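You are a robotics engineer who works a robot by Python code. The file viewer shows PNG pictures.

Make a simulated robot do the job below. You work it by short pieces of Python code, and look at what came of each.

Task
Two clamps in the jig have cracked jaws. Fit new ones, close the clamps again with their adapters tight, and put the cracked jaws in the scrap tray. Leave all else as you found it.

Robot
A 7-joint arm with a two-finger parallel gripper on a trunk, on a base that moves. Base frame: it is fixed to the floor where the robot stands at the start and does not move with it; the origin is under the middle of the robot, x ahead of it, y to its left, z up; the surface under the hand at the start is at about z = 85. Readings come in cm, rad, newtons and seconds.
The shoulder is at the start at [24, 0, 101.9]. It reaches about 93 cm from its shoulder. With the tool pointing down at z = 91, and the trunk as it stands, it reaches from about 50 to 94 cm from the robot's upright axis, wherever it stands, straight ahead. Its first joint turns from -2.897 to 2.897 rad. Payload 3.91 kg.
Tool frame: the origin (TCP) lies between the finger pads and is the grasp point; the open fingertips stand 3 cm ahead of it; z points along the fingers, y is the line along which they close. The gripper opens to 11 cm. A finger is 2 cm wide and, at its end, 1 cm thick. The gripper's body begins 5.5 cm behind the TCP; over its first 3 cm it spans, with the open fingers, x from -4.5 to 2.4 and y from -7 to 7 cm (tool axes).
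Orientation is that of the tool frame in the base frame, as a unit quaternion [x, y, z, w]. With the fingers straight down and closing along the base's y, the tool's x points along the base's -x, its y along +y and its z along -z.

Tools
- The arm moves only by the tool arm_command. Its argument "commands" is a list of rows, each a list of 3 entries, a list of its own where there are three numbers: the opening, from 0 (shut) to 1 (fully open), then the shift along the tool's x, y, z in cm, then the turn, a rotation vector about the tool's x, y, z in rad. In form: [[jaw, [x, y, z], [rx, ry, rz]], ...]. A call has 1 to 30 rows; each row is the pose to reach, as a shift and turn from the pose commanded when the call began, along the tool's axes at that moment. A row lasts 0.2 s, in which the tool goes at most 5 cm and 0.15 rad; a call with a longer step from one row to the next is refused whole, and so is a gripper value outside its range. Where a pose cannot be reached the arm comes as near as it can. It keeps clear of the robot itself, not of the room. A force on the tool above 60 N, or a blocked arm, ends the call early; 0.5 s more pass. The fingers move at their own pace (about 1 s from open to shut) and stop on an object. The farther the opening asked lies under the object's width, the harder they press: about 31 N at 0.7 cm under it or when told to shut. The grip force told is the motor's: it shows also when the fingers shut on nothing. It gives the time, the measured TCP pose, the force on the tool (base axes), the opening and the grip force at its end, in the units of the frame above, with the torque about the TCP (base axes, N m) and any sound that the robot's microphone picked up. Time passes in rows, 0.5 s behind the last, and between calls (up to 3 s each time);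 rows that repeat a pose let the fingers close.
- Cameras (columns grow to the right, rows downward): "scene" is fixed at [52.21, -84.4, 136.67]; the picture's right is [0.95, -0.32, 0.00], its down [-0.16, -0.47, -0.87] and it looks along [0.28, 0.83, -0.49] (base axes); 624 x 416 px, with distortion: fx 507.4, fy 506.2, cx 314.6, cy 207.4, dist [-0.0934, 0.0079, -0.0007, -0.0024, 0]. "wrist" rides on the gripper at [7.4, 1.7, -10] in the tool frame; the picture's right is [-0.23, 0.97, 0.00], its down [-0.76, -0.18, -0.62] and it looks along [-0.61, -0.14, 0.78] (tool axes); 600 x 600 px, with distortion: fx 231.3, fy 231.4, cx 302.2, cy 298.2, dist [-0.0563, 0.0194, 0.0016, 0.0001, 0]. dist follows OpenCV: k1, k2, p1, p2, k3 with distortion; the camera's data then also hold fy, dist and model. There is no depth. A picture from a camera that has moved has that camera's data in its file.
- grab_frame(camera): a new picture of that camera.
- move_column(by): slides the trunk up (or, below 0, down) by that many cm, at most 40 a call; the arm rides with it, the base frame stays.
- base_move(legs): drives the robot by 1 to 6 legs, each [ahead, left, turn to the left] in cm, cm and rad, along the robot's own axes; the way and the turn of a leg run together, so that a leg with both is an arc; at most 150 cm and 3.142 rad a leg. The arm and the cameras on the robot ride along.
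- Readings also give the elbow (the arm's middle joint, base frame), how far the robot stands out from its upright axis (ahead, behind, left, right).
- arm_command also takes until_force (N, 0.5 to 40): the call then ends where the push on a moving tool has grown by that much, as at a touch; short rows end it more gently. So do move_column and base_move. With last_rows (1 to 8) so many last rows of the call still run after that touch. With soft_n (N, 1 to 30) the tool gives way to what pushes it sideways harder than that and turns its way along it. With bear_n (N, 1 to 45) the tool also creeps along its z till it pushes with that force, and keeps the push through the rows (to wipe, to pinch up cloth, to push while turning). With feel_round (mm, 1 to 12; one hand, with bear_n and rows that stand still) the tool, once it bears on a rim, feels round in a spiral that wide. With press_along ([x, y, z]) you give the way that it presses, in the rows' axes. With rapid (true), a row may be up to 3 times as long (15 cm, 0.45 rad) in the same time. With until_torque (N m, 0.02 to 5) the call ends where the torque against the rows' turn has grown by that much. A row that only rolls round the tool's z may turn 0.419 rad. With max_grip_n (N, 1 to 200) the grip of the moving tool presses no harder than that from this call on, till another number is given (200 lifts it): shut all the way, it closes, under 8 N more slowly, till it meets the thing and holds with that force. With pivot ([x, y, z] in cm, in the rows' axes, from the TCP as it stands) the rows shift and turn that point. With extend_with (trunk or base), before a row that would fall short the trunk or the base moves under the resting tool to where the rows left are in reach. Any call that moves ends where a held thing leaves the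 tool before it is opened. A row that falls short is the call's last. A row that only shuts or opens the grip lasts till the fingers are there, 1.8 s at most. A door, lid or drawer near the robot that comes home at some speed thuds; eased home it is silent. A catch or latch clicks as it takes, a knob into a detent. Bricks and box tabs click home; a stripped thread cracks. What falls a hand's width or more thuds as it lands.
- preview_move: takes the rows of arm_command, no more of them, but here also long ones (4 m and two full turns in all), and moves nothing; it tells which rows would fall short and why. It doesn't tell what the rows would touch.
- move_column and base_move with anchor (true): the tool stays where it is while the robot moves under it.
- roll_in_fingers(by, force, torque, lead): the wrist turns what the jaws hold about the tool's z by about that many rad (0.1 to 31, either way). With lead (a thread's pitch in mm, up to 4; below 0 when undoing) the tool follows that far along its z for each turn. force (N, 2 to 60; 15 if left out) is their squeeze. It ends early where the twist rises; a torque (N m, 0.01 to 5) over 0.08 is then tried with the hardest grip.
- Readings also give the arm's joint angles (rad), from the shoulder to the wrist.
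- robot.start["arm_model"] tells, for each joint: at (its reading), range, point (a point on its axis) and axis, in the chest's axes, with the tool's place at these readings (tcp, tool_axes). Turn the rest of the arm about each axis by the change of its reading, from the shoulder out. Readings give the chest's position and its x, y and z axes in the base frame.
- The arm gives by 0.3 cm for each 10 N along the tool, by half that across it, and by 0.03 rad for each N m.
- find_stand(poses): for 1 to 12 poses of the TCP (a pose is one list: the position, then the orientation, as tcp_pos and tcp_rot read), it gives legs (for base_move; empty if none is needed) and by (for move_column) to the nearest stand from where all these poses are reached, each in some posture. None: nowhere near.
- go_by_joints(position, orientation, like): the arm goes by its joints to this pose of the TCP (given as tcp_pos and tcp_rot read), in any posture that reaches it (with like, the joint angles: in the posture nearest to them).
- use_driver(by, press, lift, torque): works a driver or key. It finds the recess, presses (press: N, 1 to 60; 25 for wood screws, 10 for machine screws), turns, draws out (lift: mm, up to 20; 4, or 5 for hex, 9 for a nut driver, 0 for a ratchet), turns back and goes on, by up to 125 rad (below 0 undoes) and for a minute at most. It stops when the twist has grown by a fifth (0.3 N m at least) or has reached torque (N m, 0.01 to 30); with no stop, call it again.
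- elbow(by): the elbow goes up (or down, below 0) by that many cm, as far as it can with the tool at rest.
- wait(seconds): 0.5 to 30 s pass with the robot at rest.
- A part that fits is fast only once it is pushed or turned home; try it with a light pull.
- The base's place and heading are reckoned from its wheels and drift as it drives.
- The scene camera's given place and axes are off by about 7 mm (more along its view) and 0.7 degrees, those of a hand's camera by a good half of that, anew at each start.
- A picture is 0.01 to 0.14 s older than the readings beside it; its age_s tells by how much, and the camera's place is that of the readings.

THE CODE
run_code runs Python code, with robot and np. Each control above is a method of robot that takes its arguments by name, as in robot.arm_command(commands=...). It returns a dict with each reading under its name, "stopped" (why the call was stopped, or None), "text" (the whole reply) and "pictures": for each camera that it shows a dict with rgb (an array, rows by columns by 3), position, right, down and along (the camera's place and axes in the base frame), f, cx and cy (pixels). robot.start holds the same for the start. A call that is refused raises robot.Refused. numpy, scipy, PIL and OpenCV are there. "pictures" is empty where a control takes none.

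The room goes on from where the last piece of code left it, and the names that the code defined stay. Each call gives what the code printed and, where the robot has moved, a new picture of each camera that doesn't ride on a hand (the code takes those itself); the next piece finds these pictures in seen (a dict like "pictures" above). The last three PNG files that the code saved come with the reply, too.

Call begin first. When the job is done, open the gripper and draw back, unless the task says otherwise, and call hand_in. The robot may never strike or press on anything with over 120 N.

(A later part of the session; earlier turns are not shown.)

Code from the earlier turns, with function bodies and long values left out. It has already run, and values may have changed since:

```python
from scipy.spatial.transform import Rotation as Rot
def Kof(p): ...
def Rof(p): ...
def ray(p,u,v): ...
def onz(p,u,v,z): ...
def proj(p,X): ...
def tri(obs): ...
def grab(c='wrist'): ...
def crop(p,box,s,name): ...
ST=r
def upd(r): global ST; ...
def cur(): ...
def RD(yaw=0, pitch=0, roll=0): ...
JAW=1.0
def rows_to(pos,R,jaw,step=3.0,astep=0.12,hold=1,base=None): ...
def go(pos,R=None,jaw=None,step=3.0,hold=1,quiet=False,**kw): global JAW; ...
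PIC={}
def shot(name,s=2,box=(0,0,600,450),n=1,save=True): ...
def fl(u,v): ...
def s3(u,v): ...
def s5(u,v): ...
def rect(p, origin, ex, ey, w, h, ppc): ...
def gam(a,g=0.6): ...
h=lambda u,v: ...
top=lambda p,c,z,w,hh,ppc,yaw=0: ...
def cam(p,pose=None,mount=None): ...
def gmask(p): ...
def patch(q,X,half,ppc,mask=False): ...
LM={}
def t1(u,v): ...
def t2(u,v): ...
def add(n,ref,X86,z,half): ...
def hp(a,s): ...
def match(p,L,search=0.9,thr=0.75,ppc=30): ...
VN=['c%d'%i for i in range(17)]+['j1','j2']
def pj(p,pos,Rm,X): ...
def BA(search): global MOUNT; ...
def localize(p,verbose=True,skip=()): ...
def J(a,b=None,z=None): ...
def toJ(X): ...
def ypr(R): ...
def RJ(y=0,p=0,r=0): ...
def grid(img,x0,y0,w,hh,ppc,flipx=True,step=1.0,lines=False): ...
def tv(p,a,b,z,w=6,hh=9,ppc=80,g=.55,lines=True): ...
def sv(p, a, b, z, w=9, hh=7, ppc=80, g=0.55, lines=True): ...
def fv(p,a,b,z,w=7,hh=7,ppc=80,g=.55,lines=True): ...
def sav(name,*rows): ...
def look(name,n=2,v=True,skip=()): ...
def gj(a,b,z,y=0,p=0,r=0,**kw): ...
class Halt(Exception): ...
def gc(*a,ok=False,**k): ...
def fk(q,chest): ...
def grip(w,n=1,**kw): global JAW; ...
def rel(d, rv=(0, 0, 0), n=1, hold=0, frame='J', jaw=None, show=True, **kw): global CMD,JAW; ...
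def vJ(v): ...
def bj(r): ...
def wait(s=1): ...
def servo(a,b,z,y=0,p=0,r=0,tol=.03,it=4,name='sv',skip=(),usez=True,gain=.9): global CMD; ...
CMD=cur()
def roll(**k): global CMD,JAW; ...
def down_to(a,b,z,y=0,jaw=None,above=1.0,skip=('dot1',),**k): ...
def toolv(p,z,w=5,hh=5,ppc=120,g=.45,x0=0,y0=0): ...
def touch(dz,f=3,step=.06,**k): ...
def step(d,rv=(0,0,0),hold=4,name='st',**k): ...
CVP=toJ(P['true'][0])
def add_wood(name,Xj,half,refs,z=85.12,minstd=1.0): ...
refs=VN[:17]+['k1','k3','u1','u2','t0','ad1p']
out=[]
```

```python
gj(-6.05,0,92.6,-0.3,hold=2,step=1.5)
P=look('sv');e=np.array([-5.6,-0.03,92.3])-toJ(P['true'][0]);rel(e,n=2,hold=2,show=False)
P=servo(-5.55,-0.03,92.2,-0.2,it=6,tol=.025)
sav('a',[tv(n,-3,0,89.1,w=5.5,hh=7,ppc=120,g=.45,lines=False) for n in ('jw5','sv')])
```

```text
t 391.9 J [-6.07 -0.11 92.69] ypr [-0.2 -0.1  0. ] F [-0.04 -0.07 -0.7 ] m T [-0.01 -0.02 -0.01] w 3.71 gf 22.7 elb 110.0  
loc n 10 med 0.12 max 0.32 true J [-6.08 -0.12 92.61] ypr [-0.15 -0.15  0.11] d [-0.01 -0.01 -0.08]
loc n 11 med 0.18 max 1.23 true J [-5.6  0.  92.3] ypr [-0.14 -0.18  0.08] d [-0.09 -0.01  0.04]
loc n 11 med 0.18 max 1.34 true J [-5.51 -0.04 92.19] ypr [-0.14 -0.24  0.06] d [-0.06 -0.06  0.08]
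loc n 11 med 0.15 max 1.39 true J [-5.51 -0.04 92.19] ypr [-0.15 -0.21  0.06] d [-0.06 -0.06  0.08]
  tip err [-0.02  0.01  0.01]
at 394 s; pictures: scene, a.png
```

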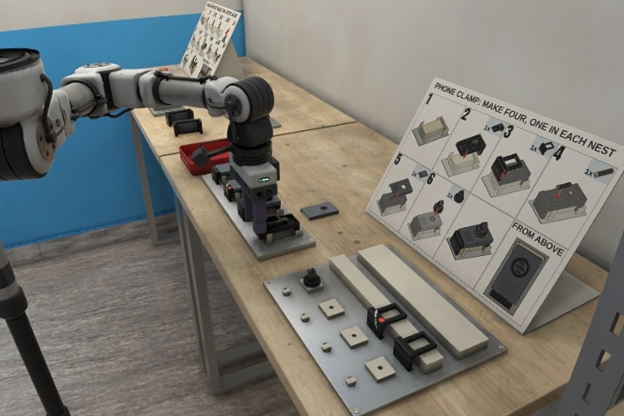

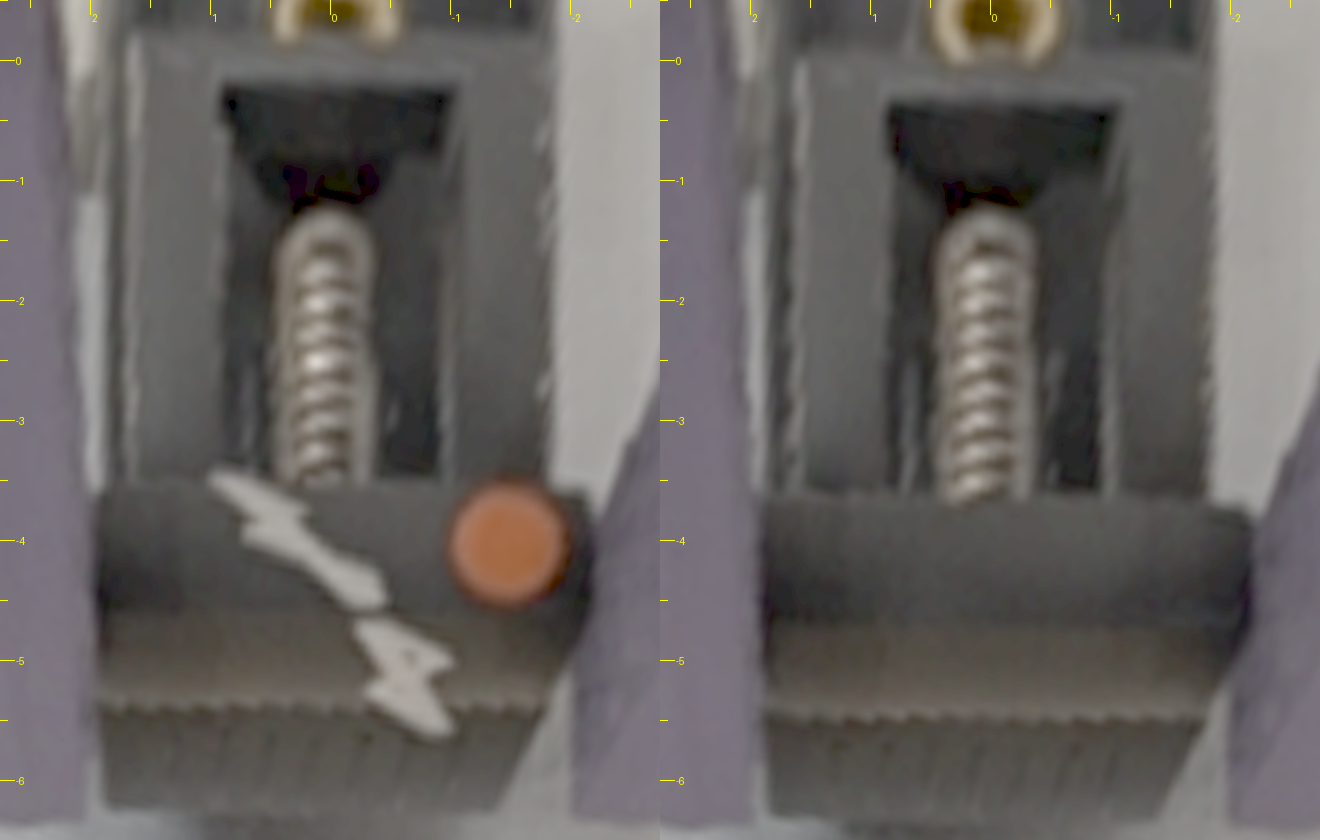

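```python
def descend(a,b,zend,dz=.12,fmax=2.0,n=14,name='st',corr=.6):
    Jt=toJ(look(name,v=False)['true'][0])
    for i in range(n):
        d=np.array([np.clip((a-Jt[0])*corr,-.05,.05),np.clip((b-Jt[1])*corr,-.05,.05),-dz])
        d[:2][np.abs([a-Jt[0],b-Jt[1]])<.03]=0
        r=step(d,name=name,hold=3);Jt=r['J']
        if np.linalg.norm(r['F'])>fmax or Jt[2]<zend or r['stopped']: break
    return r
descend(-5.53,-0.03,91.1)
sav('a',[tv(n,-3,0,89.1,w=5.5,hh=7,ppc=120,g=.45,lines=False) for n in ('jw1','st')])
```

```text
true [-5.57 -0.15 92.07] [-0.13 -0.17  0.06] F [ 0.22 -0.03 -0.05] T [-0.01 -0.03  0.  ] w 3.71  
true [-5.52 -0.04 91.99] [-0.12 -0.19  0.07] F [0.1  0.11 0.22] T [ 0.    0.   -0.01] w 3.71  
true [-5.52 -0.04 91.87] [-0.14 -0.17  0.06] F [ 0.44  0.35 -0.37] T [ 0.02 -0.   -0.01] w 3.71  
true [-5.52 -0.05 91.73] [-0.14 -0.17  0.09] F [ 0.19 -0.3  -0.21] T [-0.02 -0.02  0.  ] w 3.71  
true [-5.52 -0.05 91.61] [-0.12 -0.18  0.07] F [-0.11  0.3  -0.35] T [-0.02 -0.02  0.  ] w 3.71  
true [-5.52 -0.04 91.51] [-0.13 -0.2   0.05] F [-0.32  0.23 -0.12] T [-0.01  0.02  0.01] w 3.71  
true [-5.53 -0.03 91.34] [-0.12 -0.13  0.06] F [ 0.03  0.11 -0.5 ] T [-0.   -0.02  0.01] w 3.71  
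true [-5.47 -0.16 91.25] [-0.04 -0.25  0.17] F [-0.38  0.66  0.46] T [0.03 0.03 0.03] w 3.71  
true [-5.56 -0.12 91.22] [-0.12 -0.16  0.09] F [ 0.29 -0.02  2.13] T [-0.01 -0.05 -0.01] w 3.71
at 402 s; pictures: scene, a.png
```

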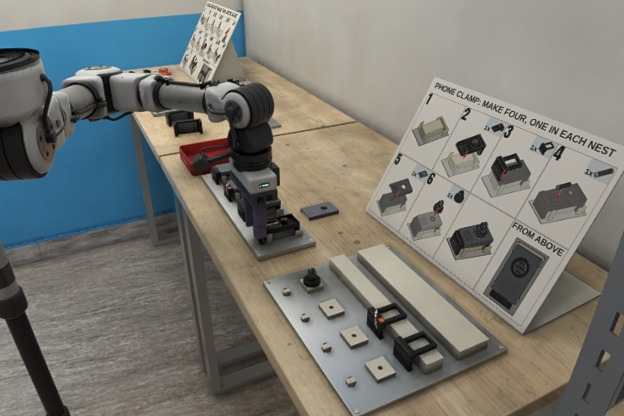

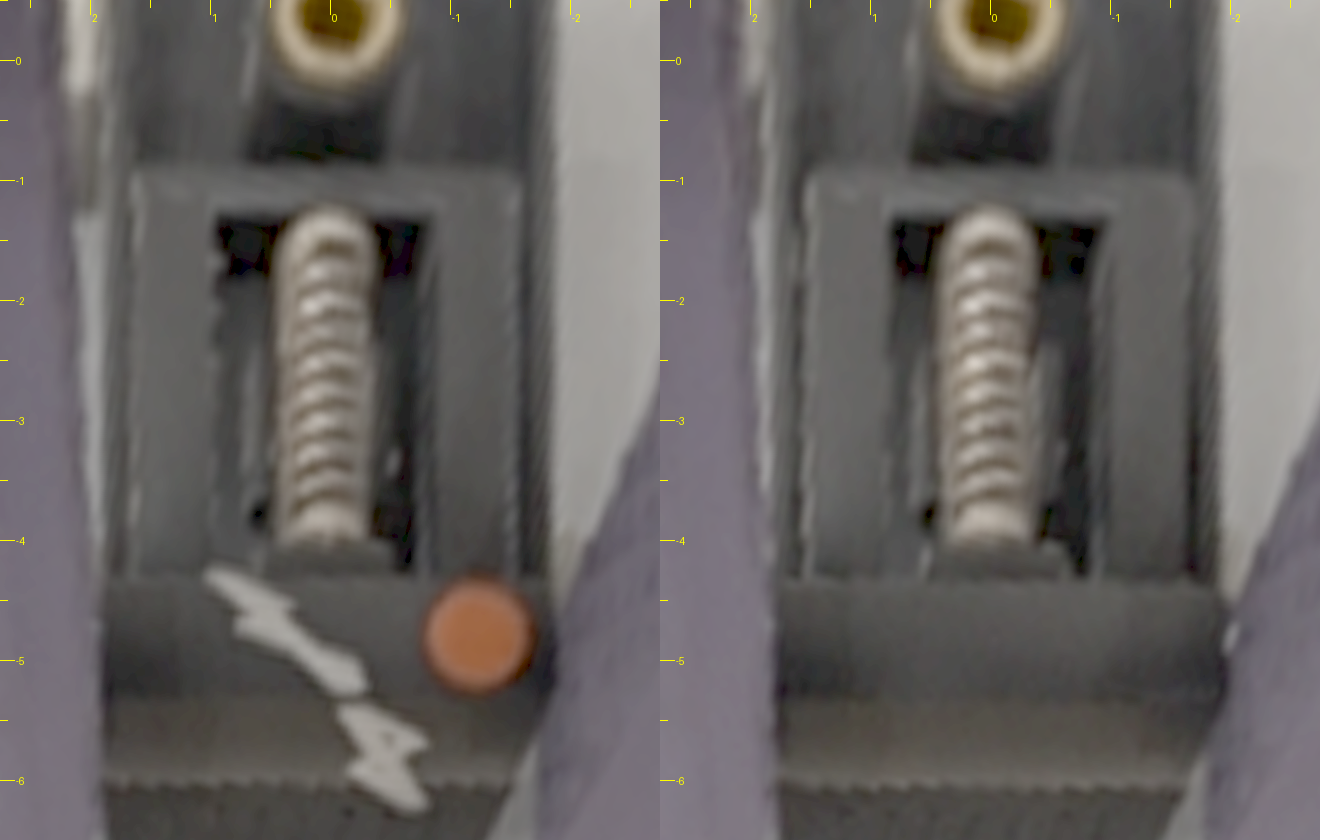

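```python
step((0,.07,.08))
grip(5.2,2)
rel((-.1,0,4.5),n=4)
gj(4.5,-1.6,96.2,jaw=1,quiet=True);gj(4.5,-1.6,93.5,hold=2);look('in6',n=4)
gj(4.5,-1.6,96.2,quiet=True)
gj(CVP[0]+5,CVP[1]-1.6,95,hold=2);look('cvp1',n=3)
sav('a',[tv(n,-1.5,0,89.1,ppc=120,g=.4,lines=True) for n in('in2','in6')])
sav('b',[tv('cvp1',CVP[0],CVP[1],85.95,ppc=100)]);print(CVP)
```

```text
true [-5.61  0.01 91.22] [-0.13 -0.21  0.13] F [-0.02 -0.04  0.22] T [-0.03 -0.01 -0.01] w 3.71  
t 404.4 J [-5.58 -0.01 91.27] ypr [-0.2 -0.1  0. ] F [-0.   -0.01  0.17] m T [-0.02  0.   -0.02] w 5.21 gf 0.1 elb 109.52  
t 405.7 J [-5.85  0.07 95.86] ypr [-0.2 -0.2  0.1] F [ 0.04 -0.41 -0.1 ]  T [-0.03  0.    0.01] w 5.21 gf 0.1 elb 111.75  
t 408.0 J [ 4.33 -1.93 93.39] ypr [ 0.4 -0.1 -0.1] F [-0.36 -0.19 -0.88] m T [-0.02 -0.05  0.03] w 10.98 gf 0.1 elb 110.66  
loc n 8 med 0.1 max 0.63 true J [ 4.39 -1.88 93.36] ypr [ 0.31 -0.16 -0.14] d [ 0.05  0.05 -0.03]
t 410.2 J [15.12  4.22 94.99] ypr [ 0.2 -0.2 -0.1] F [ 0.49 -0.07 -0.24] m T [-0.01  0.01  0.  ] w 10.98 gf 0.1 elb 112.5  
loc n 8 med 0.1 max 0.59 true J [15.16  4.23 94.93] ypr [ 0.25 -0.17 -0.2 ] d [ 0.04  0.01 -0.06]
[10.44101055  5.90465706 88.16506266]
at 410 s; pictures: scene, a.png, b.png
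```

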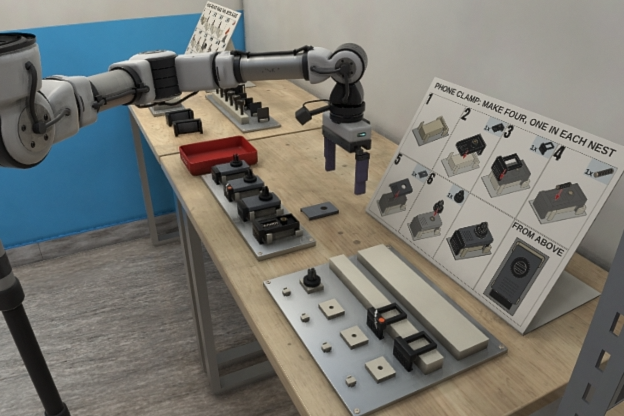

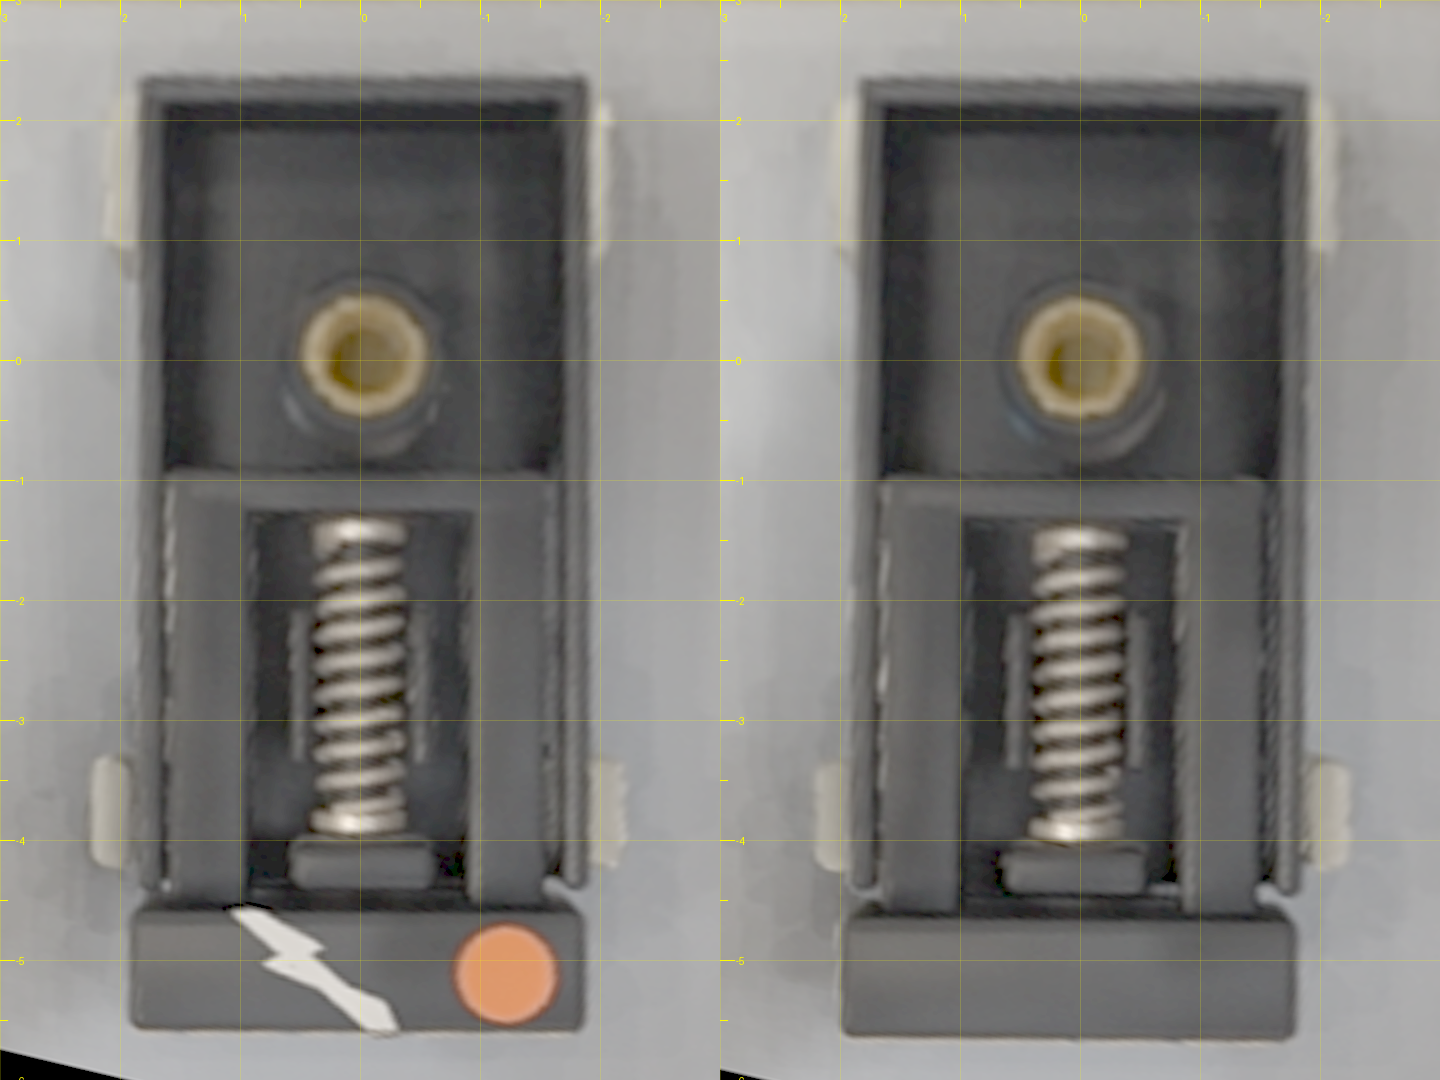

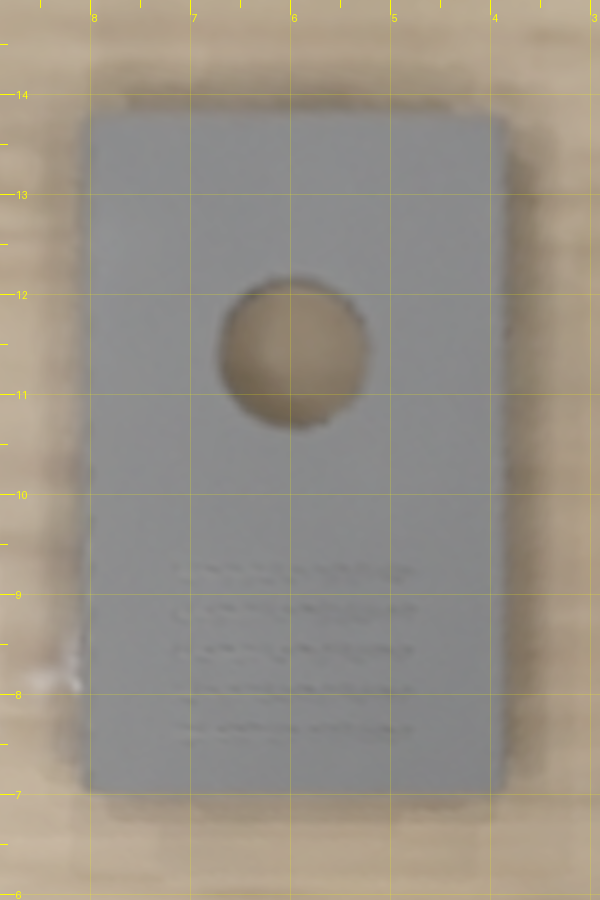

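```python
gj(10.42,5.9,93,jaw=5.6/11,quiet=True)
down_to(10.42,5.9,88.2,skip=(),above=1.8)
grip(0,2,max_grip_n=200);wait(.6)
P=look('cw0',n=3)
rel((0,0,1),n=2);rel((0,0,7),n=3)
gj(-1,-0.06,96,-.3,quiet=True)
gj(-1,-0.06,93,-.3,hold=2,quiet=True)
P=look('sv');e=np.array([-1,-0.06,92.6])-toJ(P['true'][0]);rel(e,n=2,hold=2,show=False)
P=servo(-1,-0.06,92.5,-0.3,it=5)
sav('a',[toolv(n,2.22,w=6,hh=9,ppc=90,x0=-.5) for n in ('cv9','st2','sv')])
```

```text
loc n 8 med 0.21 max 0.93 true J [10.13  5.65 89.81] ypr [ 0.28  0.   -0.01] d [ 0.03 -0.07 -0.03]
loc n 7 med 0.09 max 0.76 true J [10.47  5.96 88.54] ypr [ 0.23  0.02 -0.12] d [-0.05 -0.06  0.07]
loc n 7 med 0.11 max 0.89 true J [10.56  5.91 88.34] ypr [ 0.24  0.   -0.13] d [0.06 0.03 0.05]
loc n 7 med 0.07 max 0.22 true J [10.42  5.97 88.19] ypr [ 0.21  0.03 -0.13] d [ 0.05 -0.01 -0.01]
loc n 7 med 0.06 max 0.2 true J [10.45  5.9  88.19] ypr [ 0.25  0.04 -0.11] d [-0.01  0.11  0.01]
  tip err [-0.03  0.    0.01]
t 416.3 J [10.44  5.78 88.18] ypr [ 0.1  0.1 -0. ] F [0.26 0.14 0.11] m T [0.01 0.03 0.02] w 4.15 gf 31.3 elb 108.75  
t 416.9 J [10.44  5.79 88.18] ypr [ 0.1  0.1 -0. ] F [-0.02  0.13 -0.01] m T [0.   0.03 0.  ] w 4.15 gf 30.6 elb 108.75  
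loc n 7 med 0.06 max 0.33 true J [10.45  5.89 88.19] ypr [ 0.24  0.05 -0.09] d [-0.01  0.11  0.01]
t 417.7 J [10.62  6.02 89.19] ypr [ 0.1  0.1 -0. ] F [-0.03 -0.2   0.9 ]  T [ 0.02  0.03 -0.02] w 4.15 gf 31.0 elb 108.87  
t 418.8 J [10.32  6.02 96.44] ypr [ 0.   0.1 -0. ] F [-0.1   0.01 -0.2 ]  T [0.04 0.04 0.02] w 4.15 gf 31.4 elb 112.92  
loc n 11 med 0.12 max 0.34 true J [-0.81 -0.23 93.07] ypr [-0.17 -0.23 -0.06] d [ 0.05  0.02 -0.06]
loc n 11 med 0.13 max 0.44 true J [-1.17 -0.12 92.62] ypr [-0.19 -0.29 -0.02] d [-0.04 -0.02 -0.03]
loc n 11 med 0.13 max 0.45 true J [-1.03 -0.07 92.43] ypr [-0.17 -0.25 -0.02] d [-0.02  0.01 -0.  ]
loc n 11 med 0.11 max 0.46 true J [-1.04 -0.08 92.43] ypr [-0.19 -0.24 -0.03] d [-0.02  0.01 -0.  ]
loc n 11 med 0.18 max 0.42 true J [-1.03 -0.08 92.53] ypr [-0.19 -0.27 -0.03] d [-0.01 -0.05  0.01]
loc n 11 med 0.17 max 0.4 true J [-1.03 -0.07 92.53] ypr [-0.18 -0.26 -0.02] d [-0.01 -0.05  0.01]
  tip err [ 0.05  0.01 -0.03]
at 425 s; pictures: scene, a.png
```

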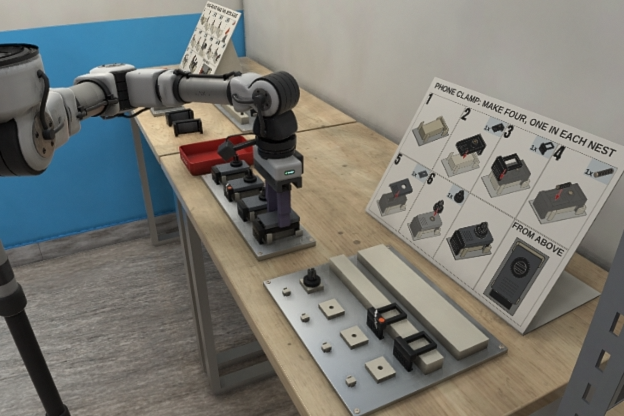

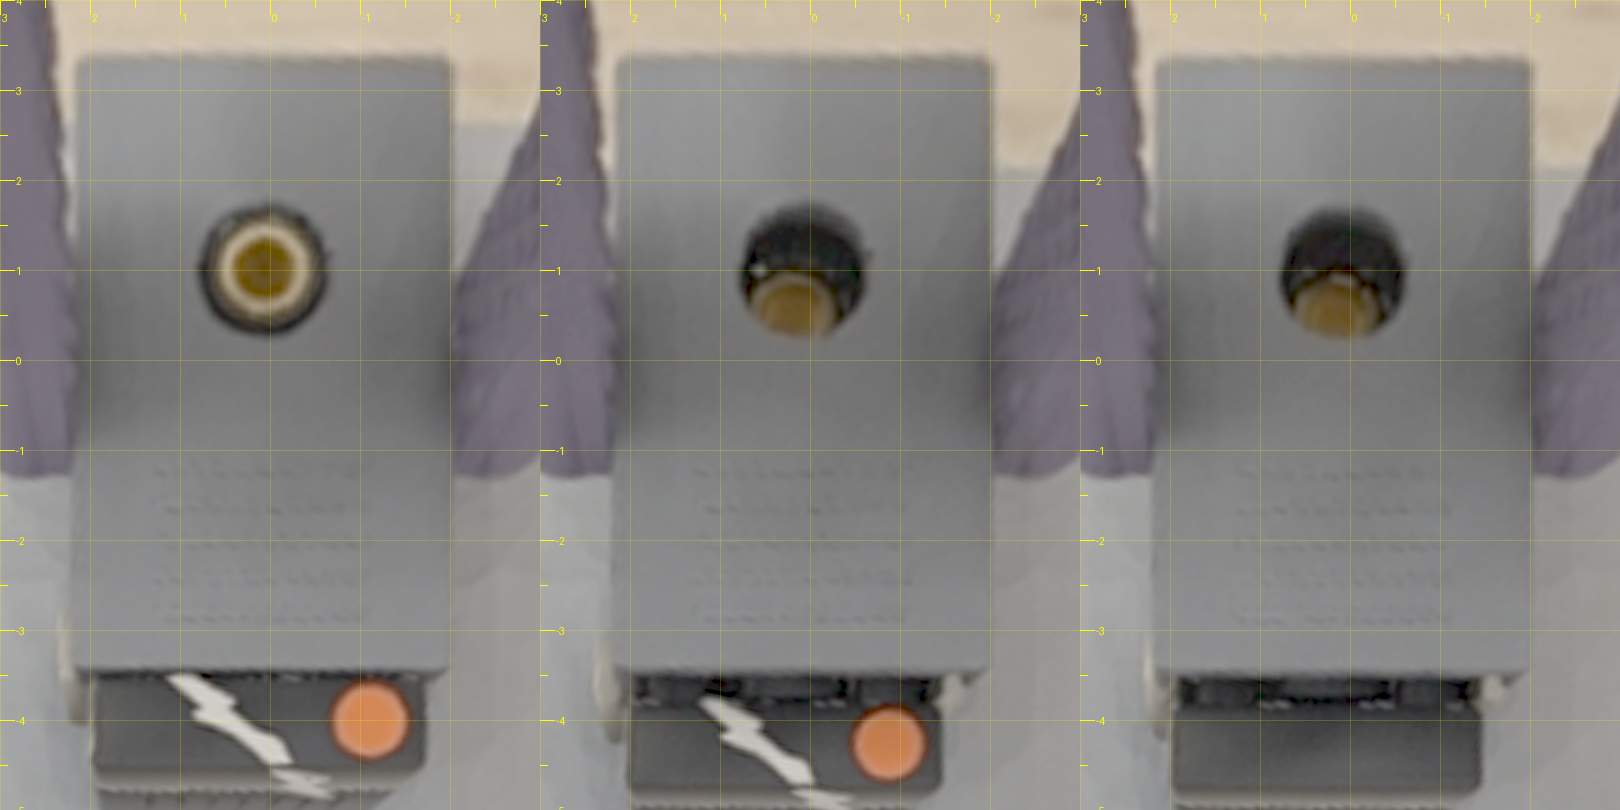

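```python
descend(-0.99,-0.06,91.5,fmax=3)
sav('a',[toolv(n,2.22,w=6,hh=9,ppc=90,x0=-.5) for n in ('cv9','st')])
```

```text
true [-0.88  0.   92.31] [-0.18 -0.24 -0.03] F [ 0.09 -0.04 -0.43] T [ 0.04 -0.02  0.01] w 4.15  
true [-0.88 -0.   92.21] [-0.18 -0.26 -0.03] F [ 0.09 -0.05 -0.04] T [ 0.02 -0.    0.02] w 4.15  
true [-1.02 -0.05 92.1 ] [-0.18 -0.27 -0.02] F [-0.55  0.24  0.06] T [ 0.02  0.01 -0.01] w 4.15  
true [-1.02 -0.05 91.95] [-0.16 -0.23 -0.03] F [ 0.1   0.17 -0.36] T [ 0.04 -0.02  0.04] w 4.15  
true [-1.02 -0.05 91.85] [-0.17 -0.25 -0.02] F [-0.15 -0.07 -0.19] T [ 0.01 -0.04  0.01] w 4.15  
true [-0.93 -0.09 91.75] [-0.17 -0.26 -0.03] F [-0.02  0.01 -0.11] T [ 0.02  0.04 -0.01] w 4.15  
true [-1.01 -0.05 91.67] [-0.2  -0.1  -0.06] F [ 0.16 -0.01  1.44] T [ 0.04 -0.12 -0.01] w 4.15  {'heard': 'snap'}
true [-1.01 -0.06 91.67] [-0.18 -0.14 -0.03] F [0.25 0.19 2.8 ] T [ 0.   -0.06 -0.03] w 4.15  
true [-1.01 -0.06 91.66] [-0.18 -0.13 -0.03] F [0.14 0.08 4.9 ] T [-0.01 -0.09  0.01] w 4.15
at 433 s; pictures: scene, a.png
```

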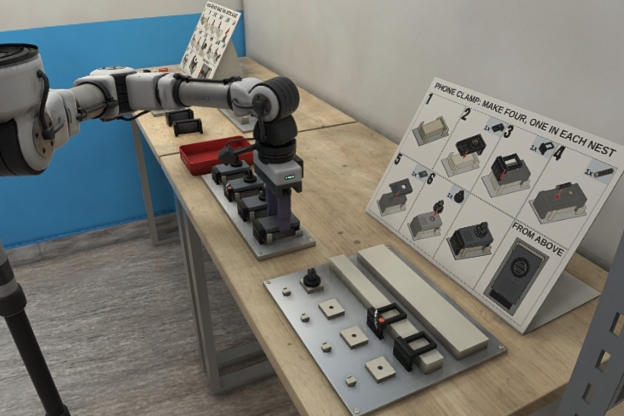

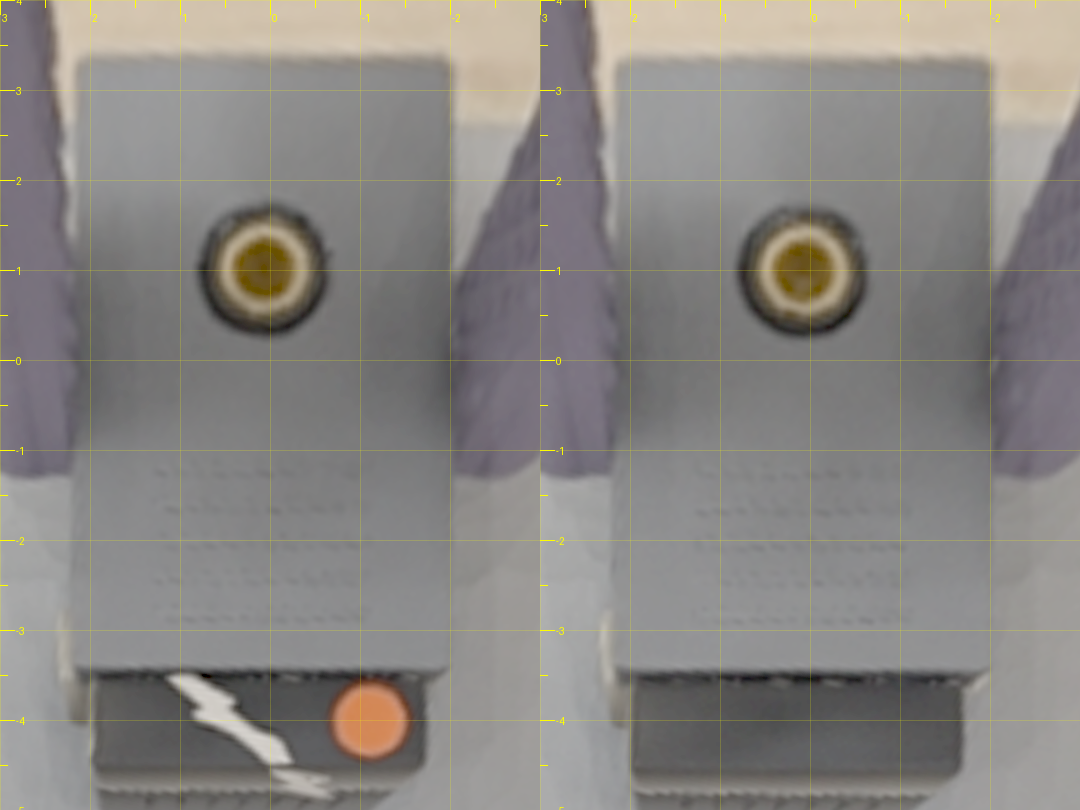

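```python
step((0,0,.2))
grip(5.6,2)
rel((0,0,4.5),n=3)
gj(5,-1.5,96,hold=2);look('k1e',n=3)
gj(-2.26,-16.48,96,jaw=4.2/11,quiet=True)
down_to(-2.26,-16.48,89.65,skip=(),above=3.5)
grip(0,2,max_grip_n=20);wait(.6)
P=look('ad2',n=3)
rel((0,0,.8),n=4);rel((0,0,6),n=3)
gj(0,-0.05,96.5,quiet=True)
gj(0,-0.05,94,hold=2,quiet=True)
P=look('ad3',n=3)
sav('a',[toolv(n,2.9,ppc=110) for n in ('ad1','ad2','ad3')],[tv('k1e',-1.5,0,89.45,ppc=100)])
```

```text
true [-1.01 -0.05 91.66] [-0.19 -0.13 -0.05] F [-0.1  -0.32  2.92] T [-0.02 -0.09  0.04] w 4.15  
t 435.0 J [-1.   -0.02 91.62] ypr [-0.3 -0.1  0. ] F [ 0.16 -0.2   0.63] m T [ 0.01 -0.01  0.  ] w 5.66 gf 0.0 elb 109.21  
t 436.0 J [-1.02 -0.13 96.17] ypr [-0.3 -0.1  0. ] F [-0.21 -0.07  1.  ]  T [ 0.02 -0.   -0.02] w 5.66 gf 0.0 elb 111.46  
t 437.4 J [ 5.31 -1.67 96.01] ypr [ 0.4 -0.2  0. ] F [ 0.27 -0.21 -0.01] m T [0.02 0.02 0.02] w 5.66 gf 0.1 elb 111.84  
loc n 13 med 0.08 max 0.4 true J [ 5.3  -1.7  95.93] ypr [ 0.25 -0.23 -0.03] d [-0.01 -0.04 -0.08]
loc n 7 med 0.17 max 0.33 true J [ -2.3  -16.71  93.02] ypr [ 0.28 -0.24 -0.01] d [-0.04 -0.06  0.06]
loc n 6 med 0.09 max 0.48 true J [ -2.35 -16.47  90.06] ypr [ 0.27 -0.25 -0.01] d [-0.   -0.02 -0.02]
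loc n 6 med 0.22 max 0.66 true J [ -2.22 -16.42  89.69] ypr [ 0.3  -0.26 -0.  ] d [-0.01 -0.04 -0.08]
loc n 6 med 0.1 max 1.43 true J [ -2.18 -16.59  89.56] ypr [ 0.28 -0.2   0.02] d [ 0.07 -0.07 -0.05]
loc n 6 med 0.13 max 1.1 true J [ -2.22 -16.45  89.66] ypr [ 0.28 -0.2   0.01] d [ 0.07 -0.09 -0.05]
  tip err [-0.03 -0.03 -0.01]
t 444.3 J [ -2.28 -16.35  89.71] ypr [ 0.4 -0.2  0. ] F [-0.14 -0.   -0.02] m T [0.   0.02 0.02] w 2.67 gf 18.5 elb 108.69  
t 444.9 J [ -2.28 -16.35  89.71] ypr [ 0.4 -0.2  0. ] F [-0.04  0.09 -0.05] m T [-0.01 -0.03  0.  ] w 2.67 gf 18.8 elb 108.69  
loc n 7 med 0.15 max 1.0 true J [ -2.22 -16.44  89.66] ypr [ 0.28 -0.19  0.  ] d [ 0.07 -0.09 -0.05]
t 446.0 J [ -2.14 -16.43  90.68] ypr [ 0.4 -0.2  0. ] F [-0.39 -0.65  0.  ]  T [-0.   -0.02  0.  ] w 2.67 gf 18.7 elb 109.12  
t 447.0 J [ -2.39 -16.29  96.46] ypr [ 0.4 -0.2  0. ] F [-0.26  0.34 -0.4 ]  T [ 0.01 -0.02  0.  ] w 2.67 gf 18.6 elb 112.05  
loc n 12 med 0.12 max 0.34 true J [-0.14 -0.17 93.99] ypr [ 0.26 -0.17 -0.01] d [ 0.05 -0.06  0.02]
at 449 s; pictures: scene, a.png
```

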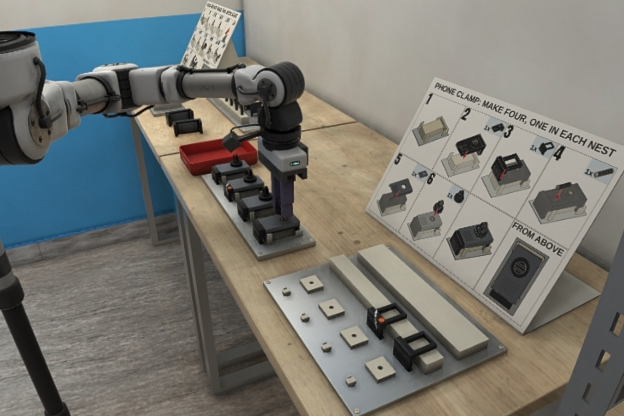

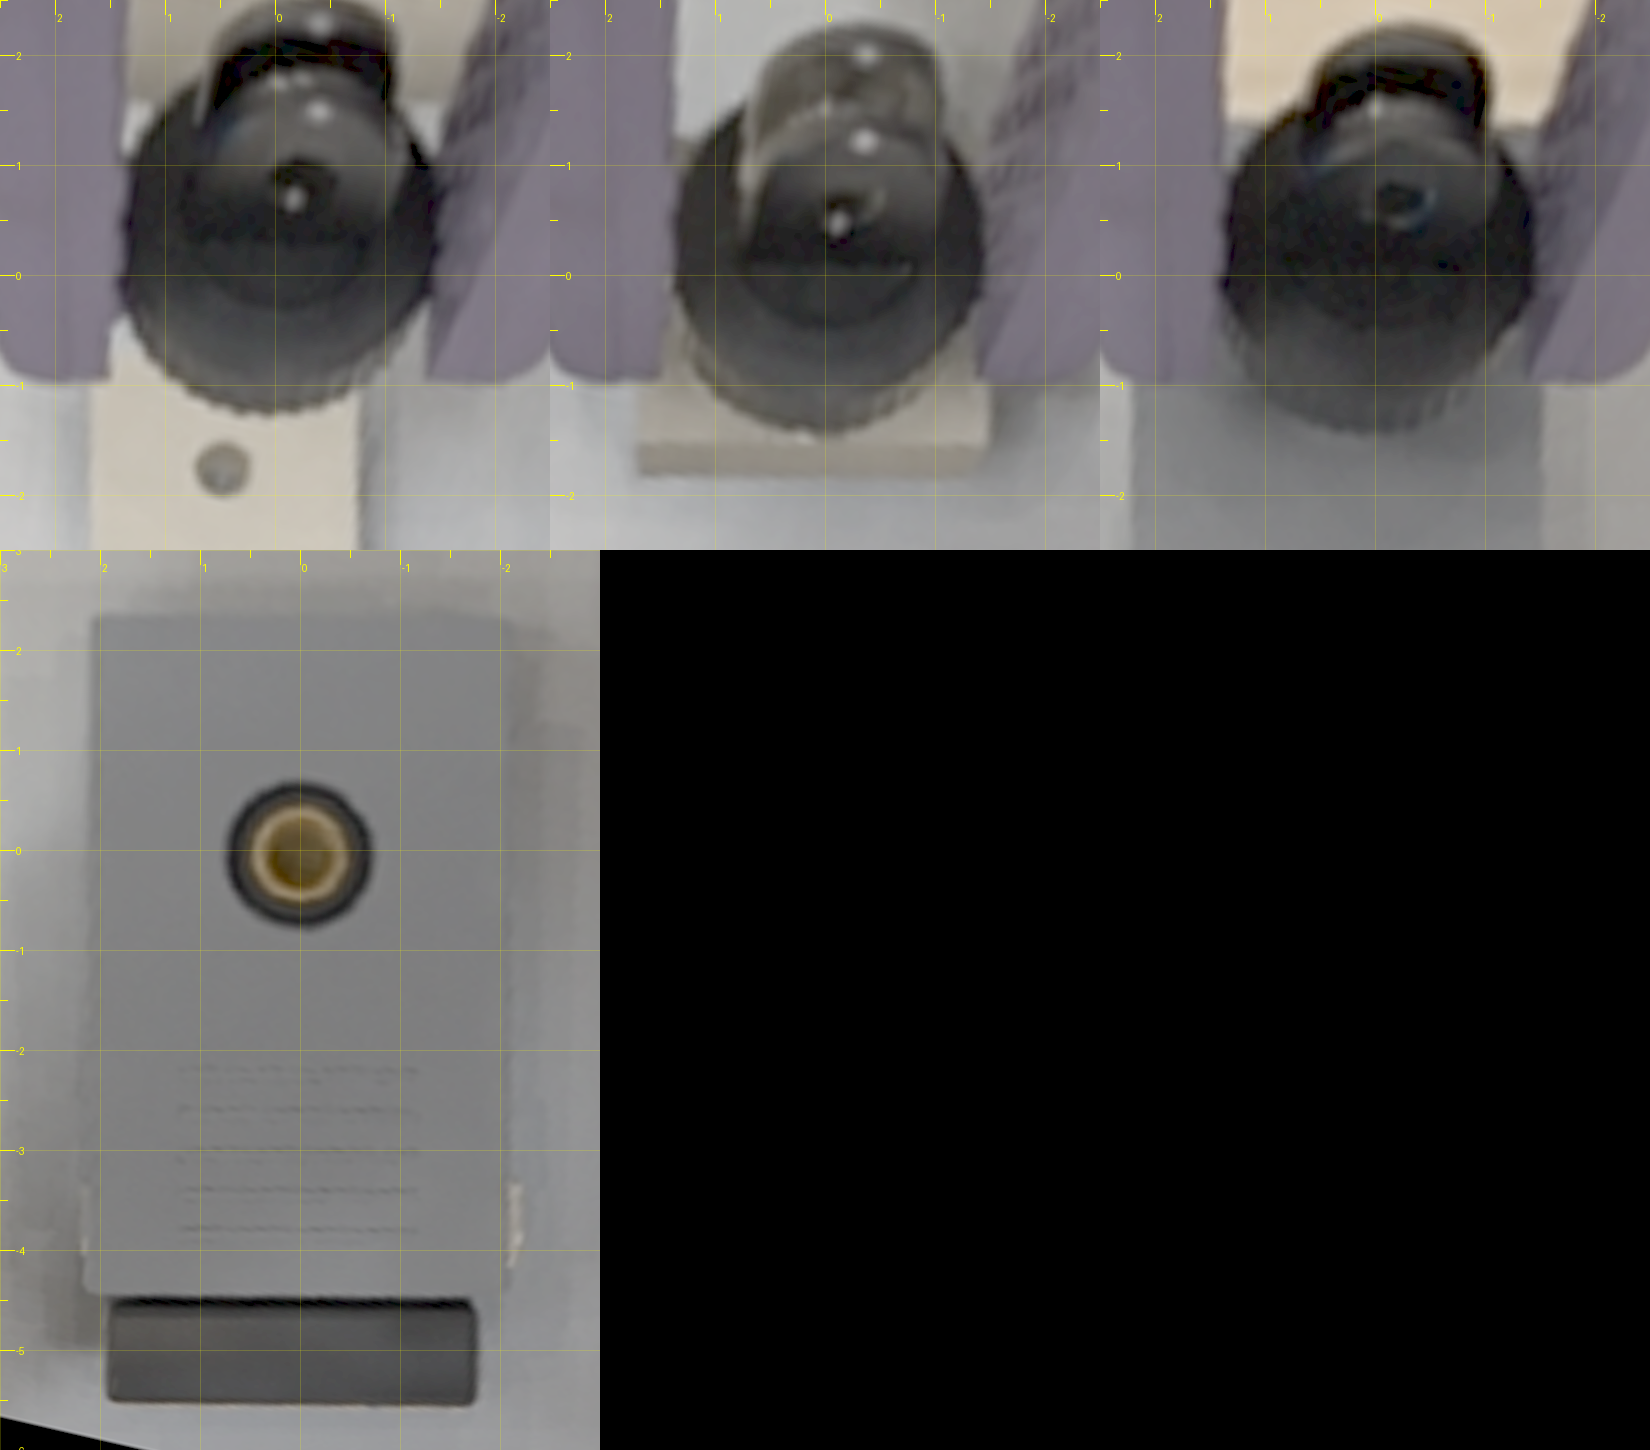

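```python
rel((0.08,0.1,-.5),hold=1)
servo(-0.04,-0.05,93.25,it=4)
descend(-0.04,-0.05,92.5,dz=.1,fmax=2.5)
sav('a',[toolv(n,2.9,ppc=110) for n in ('ad3','st')])
```

```text
t 450.2 J [-0.11 -0.06 93.55] ypr [ 0.4 -0.2  0. ] F [-0.07 -0.5  -0.6 ]  T [ 0.04 -0.01  0.02] w 2.67 gf 18.1 elb 110.14  
loc n 12 med 0.13 max 0.27 true J [-0.06 -0.07 93.55] ypr [ 0.28 -0.2  -0.04] d [ 0.06 -0.    0.  ]
loc n 13 med 0.18 max 0.47 true J [ 0.04 -0.12 93.21] ypr [ 0.29 -0.22 -0.01] d [ 0.04 -0.07 -0.  ]
loc n 12 med 0.16 max 0.33 true J [-0.05 -0.08 93.2 ] ypr [ 0.25 -0.23 -0.02] d [-0.13 -0.02 -0.03]
loc n 12 med 0.13 max 0.43 true J [-0.05 -0.09 93.3 ] ypr [ 0.28 -0.23 -0.03] d [ 0.09 -0.05  0.01]
  tip err [ 0.02  0.04 -0.05]
true [ 0.01  0.06 93.25] [ 0.29 -0.19 -0.02] F [-0.07 -0.3   0.01] T [-0.   -0.01 -0.01] w 2.67  
true [ 0.03  0.05 93.14] [ 0.27 -0.25 -0.02] F [-0.01  0.12  0.21] T [-0.02  0.04  0.01] w 2.67  
true [-0.02 -0.04 93.04] [ 0.25 -0.26 -0.02] F [ 0.28 -0.15 -0.48] T [-0.02  0.01 -0.02] w 2.67  
true [-0.03 -0.04 92.89] [ 0.29 -0.2  -0.  ] F [ 0.    0.01 -0.05] T [-0.   -0.03 -0.01] w 2.67  
true [-0.02 -0.09 92.78] [ 0.29 -0.11  0.09] F [1.14 0.94 1.3 ] T [ 0.06 -0.07  0.  ] w 2.67  
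true [-0.01 -0.1  92.78] [ 0.27 -0.18  0.01] F [0.77 0.52 2.61] T [0.03 0.02 0.01] w 2.67
at 458 s; pictures: scene, a.png
```

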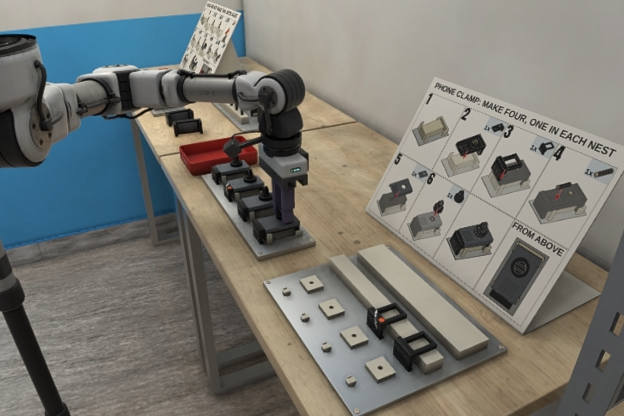

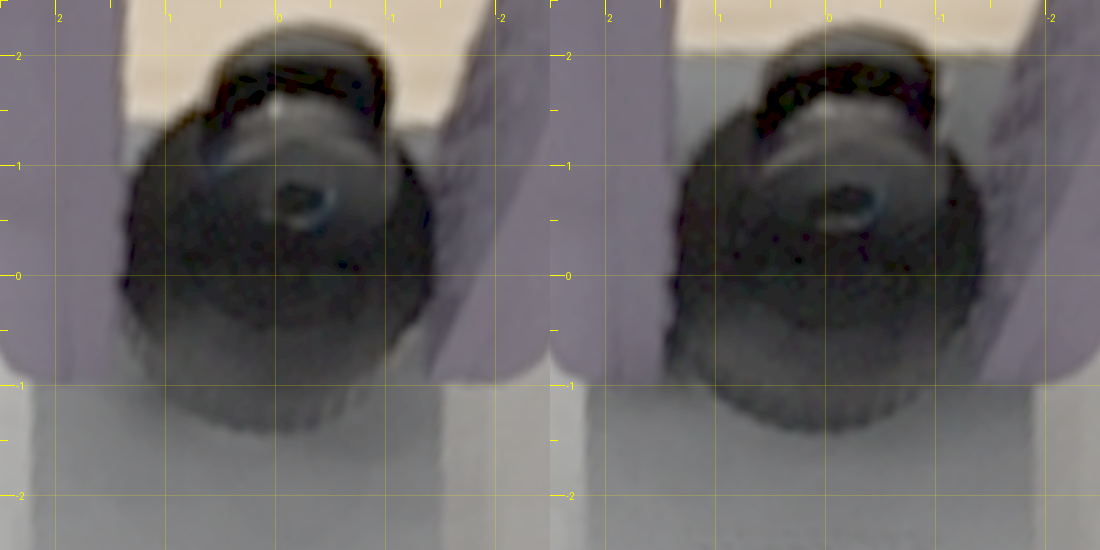

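```python
def turn(ang,lead=0.127,astep=.2,**k):
    # ang>0 tightens (about the tool's z)
    global CMD
    n=int(np.ceil(abs(ang)/astep));dz=ang/(2*np.pi)*lead
    rows=[[JAW,[0,0,dz*i/n],[0,0,ang*i/n]] for i in range(1,n+1)];rows+=[rows[-1]]*3
    r=upd(robot.arm_command(commands=rows,**k))
    CMD=(CMD[0]+CMD[1].apply([0,0,dz]),CMD[1]*Rot.from_rotvec([0,0,ang])) if not r['stopped'] else cur()
    bj(r);print('   q7',r['joint angles'][6]);return r
r=turn(1.57,until_torque=.15);look('sv')
if not r['stopped']: r=turn(1.57,until_torque=.15);look('sv')
sav('a',[toolv(n,2.9,ppc=110) for n in ('st','sv')])
```

```text
t 459.9 J [-0.04 -0.07 92.75] ypr [-89.9  -0.2  -0.2] F [1.21 0.31 3.75] m T [ 0.05 -0.03  0.01] w 2.67 gf 18.3 elb 111.57  
   q7 0.564
loc n 10 med 0.07 max 0.48 true J [-0.14 -0.08 92.73] ypr [-89.89  -0.23  -0.15] d [-0.09 -0.02 -0.02]
t 462.2 J [-0.1   0.01 92.76] ypr [-180.1   -0.1   -0.1] F [1.02 0.33 3.12] m T [-0.   -0.02  0.03] w 2.67 gf 18.2 elb 112.93  
   q7 2.133
loc n 6 med 0.27 max 0.69 true J [-0.12  0.07 92.71] ypr [-180.08   -0.09   -0.19] d [-0.03  0.05 -0.05]
at 462 s; pictures: scene, a.png
```

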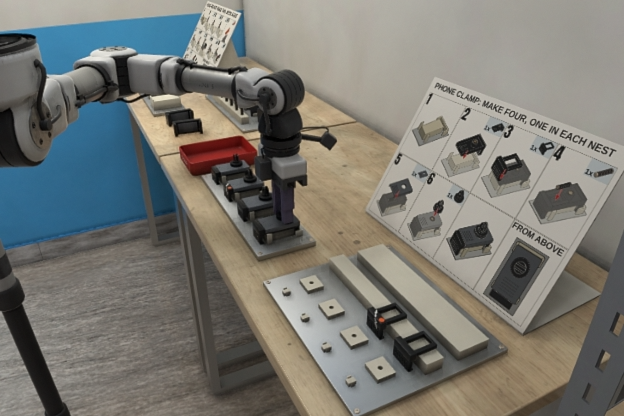

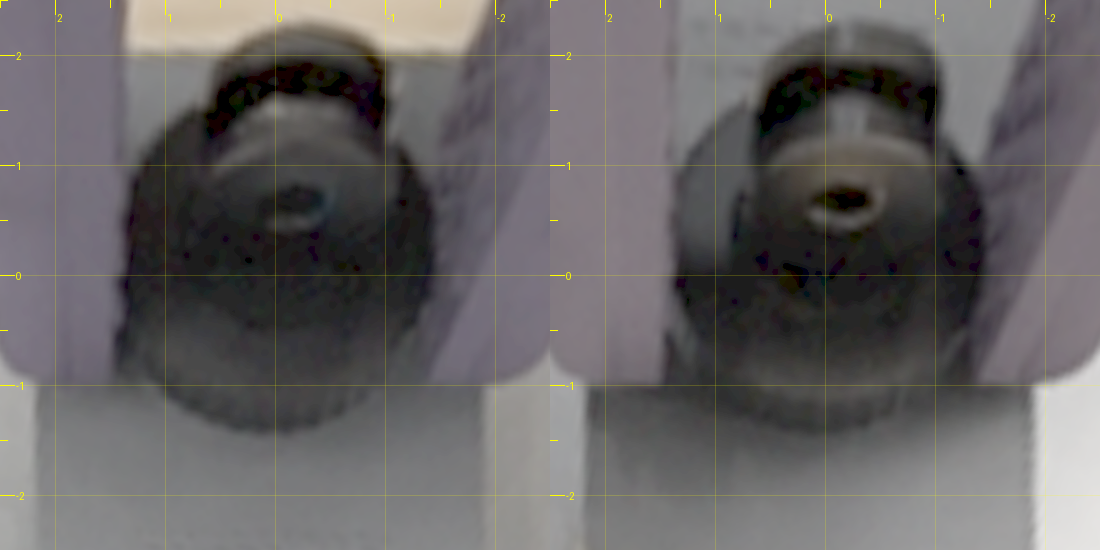

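```python
def stroke(a,b,z,ang=3.1416,tq=.1,g=25):
    F=vJ(ST.get('mean force',ST['contact_force']))
    rel((0,0,max(0,F[2])*.045),hold=1,show=False)
    grip(3.8,1)
    y=ypr(CMD[1])[0];y=(y-90)%360-270   # in (-270,90]
    if abs(y)>1: turn(np.radians(y),lead=0,astep=.35)
    servo(a,b,z,it=3,tol=.04)
    grip(0,1,max_grip_n=g)
    rel((0,0,-.03),hold=1,show=False)
    r=turn(ang,until_torque=tq,astep=.12)
    P=look('sv');return r,toJ(P['true'][0])
z=92.73
for i in range(3):
    r,Jt=stroke(-0.06,-0.02,z);z-=.063
    if r['stopped']: break
sav('a',[toolv(n,2.9,ppc=110) for n in ('st','sv')])
```

```text
t 463.5 J [-0.11  0.   92.75] ypr [-179.6   -0.1   -0.1] F [0.23 0.36 0.92] m T [-0.05 -0.03 -0.01] w 3.77 gf 0.2 elb 112.93  
t 466.0 J [-0.01 -0.1  92.73] ypr [ 0.1  0.1 -0. ] F [-0.22  0.1  -0.17] m T [0.01 0.02 0.01] w 3.77 gf 0.0 elb 109.89  
   q7 -0.998
loc n 12 med 0.15 max 0.53 true J [-0.01 -0.05 92.73] ypr [0.12 0.1  0.03] d [-0.02  0.06 -0.  ]
loc n 12 med 0.17 max 0.47 true J [-0.05 -0.02 92.67] ypr [0.   0.05 0.01] d [-0.01  0.06 -0.01]
loc n 12 med 0.16 max 0.48 true J [-0.05 -0.02 92.67] ypr [0.   0.05 0.04] d [-0.    0.05 -0.02]
  tip err [-0.02 -0.    0.06]
t 468.5 J [-0.05 -0.08 92.77] ypr [ 0.   0.1 -0. ] F [ 0.01  0.16 -0.06] m T [-0.01 -0.02  0.01] w 2.65 gf 24.4 elb 109.87  
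t 475.1 J [-0.05 -0.1  92.68] ypr [-179.9    0.1    0.1] F [ 0.51 -0.25  0.1 ] m T [-0.02 -0.04  0.  ] w 2.64 gf 24.1 elb 112.85  
   q7 2.133
loc n 7 med 0.33 max 4.84 true J [-0.13  0.09 92.69] ypr [-179.85    0.04    0.02] d [-0.11  0.17  0.01]
t 476.4 J [-0.05 -0.1  92.78] ypr [-179.9    0.1    0.1] F [ 0.03  0.19 -0.01] m T [0.02 0.02 0.01] w 3.77 gf 0.1 elb 112.85  
t 478.9 J [-0.13  0.08 92.71] ypr [-0.1  0.1 -0. ] F [0.11 0.29 0.17] m T [-0.01  0.   -0.02] w 3.77 gf 0.1 elb 110.06  
   q7 -1.005
loc n 12 med 0.14 max 0.43 true J [-0.06 -0.04 92.69] ypr [ 0.12  0.06 -0.09] d [ 0.08 -0.11 -0.02]
  tip err [ 0.    0.03 -0.02]
t 479.9 J [-0.12  0.07 92.71] ypr [-0.1  0.1 -0. ] F [ 0.05 -0.05 -0.31] m T [0.01 0.01 0.  ] w 2.67 gf 23.7 elb 110.06  
t 486.5 J [-0.09  0.05 92.69] ypr [-180.    -0.1    0.1] F [ 3.42 -0.79  2.23] m T [-0.03 -0.09  0.01] w 2.67 gf 23.3 elb 112.71  
   q7 2.135
loc n 7 med 0.19 max 4.72 true J [-0.09  0.09 92.65] ypr [-180.05   -0.06    0.1 ] d [-0.01  0.04 -0.04]
t 487.8 J [-0.17  0.02 92.79] ypr [-180.1   -0.1    0. ] F [ 1.7  -0.12 -0.22] m T [0.02 0.01 0.  ] w 3.78 gf 0.0 elb 112.97  
t 490.3 J [-0.13 -0.04 92.81] ypr [0.  0.  0.2] F [ 0.    0.22 -0.17] m T [ 0.    0.   -0.03] w 3.78 gf 0.1 elb 110.86  
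   q7 -1.009
loc n 11 med 0.14 max 0.36 true J [-0.13 -0.09 92.74] ypr [ 0.01 -0.02  0.14] d [ 0.01 -0.05 -0.07]
loc n 12 med 0.14 max 0.32 true J [-0.08  0.   92.64] ypr [-0.08 -0.04  0.15] d [ 0.01 -0.07 -0.12]
  tip err [ 0.02 -0.03 -0.03]
t 492.3 J [-0.09  0.05 92.77] ypr [-0.2  0.   0.2] F [-0.13 -0.18  0.17] m T [-0.02 -0.02 -0.01] w 2.68 gf 24.1 elb 110.86  
t 499.2 J [ 0.    0.02 92.62] ypr [-180.1   -0.1    0.2] F [ 3.21 -2.17  2.88] m T [-0.03 -0.03  0.02] w 2.68 gf 24.5 elb 113.4  
   q7 2.142
loc n 6 med 0.2 max 3.77 true J [-0.06  0.14 92.55] ypr [-180.16   -0.1     0.2 ] d [-0.08  0.11 -0.07]
at 499 s; pictures: scene, a.png
```

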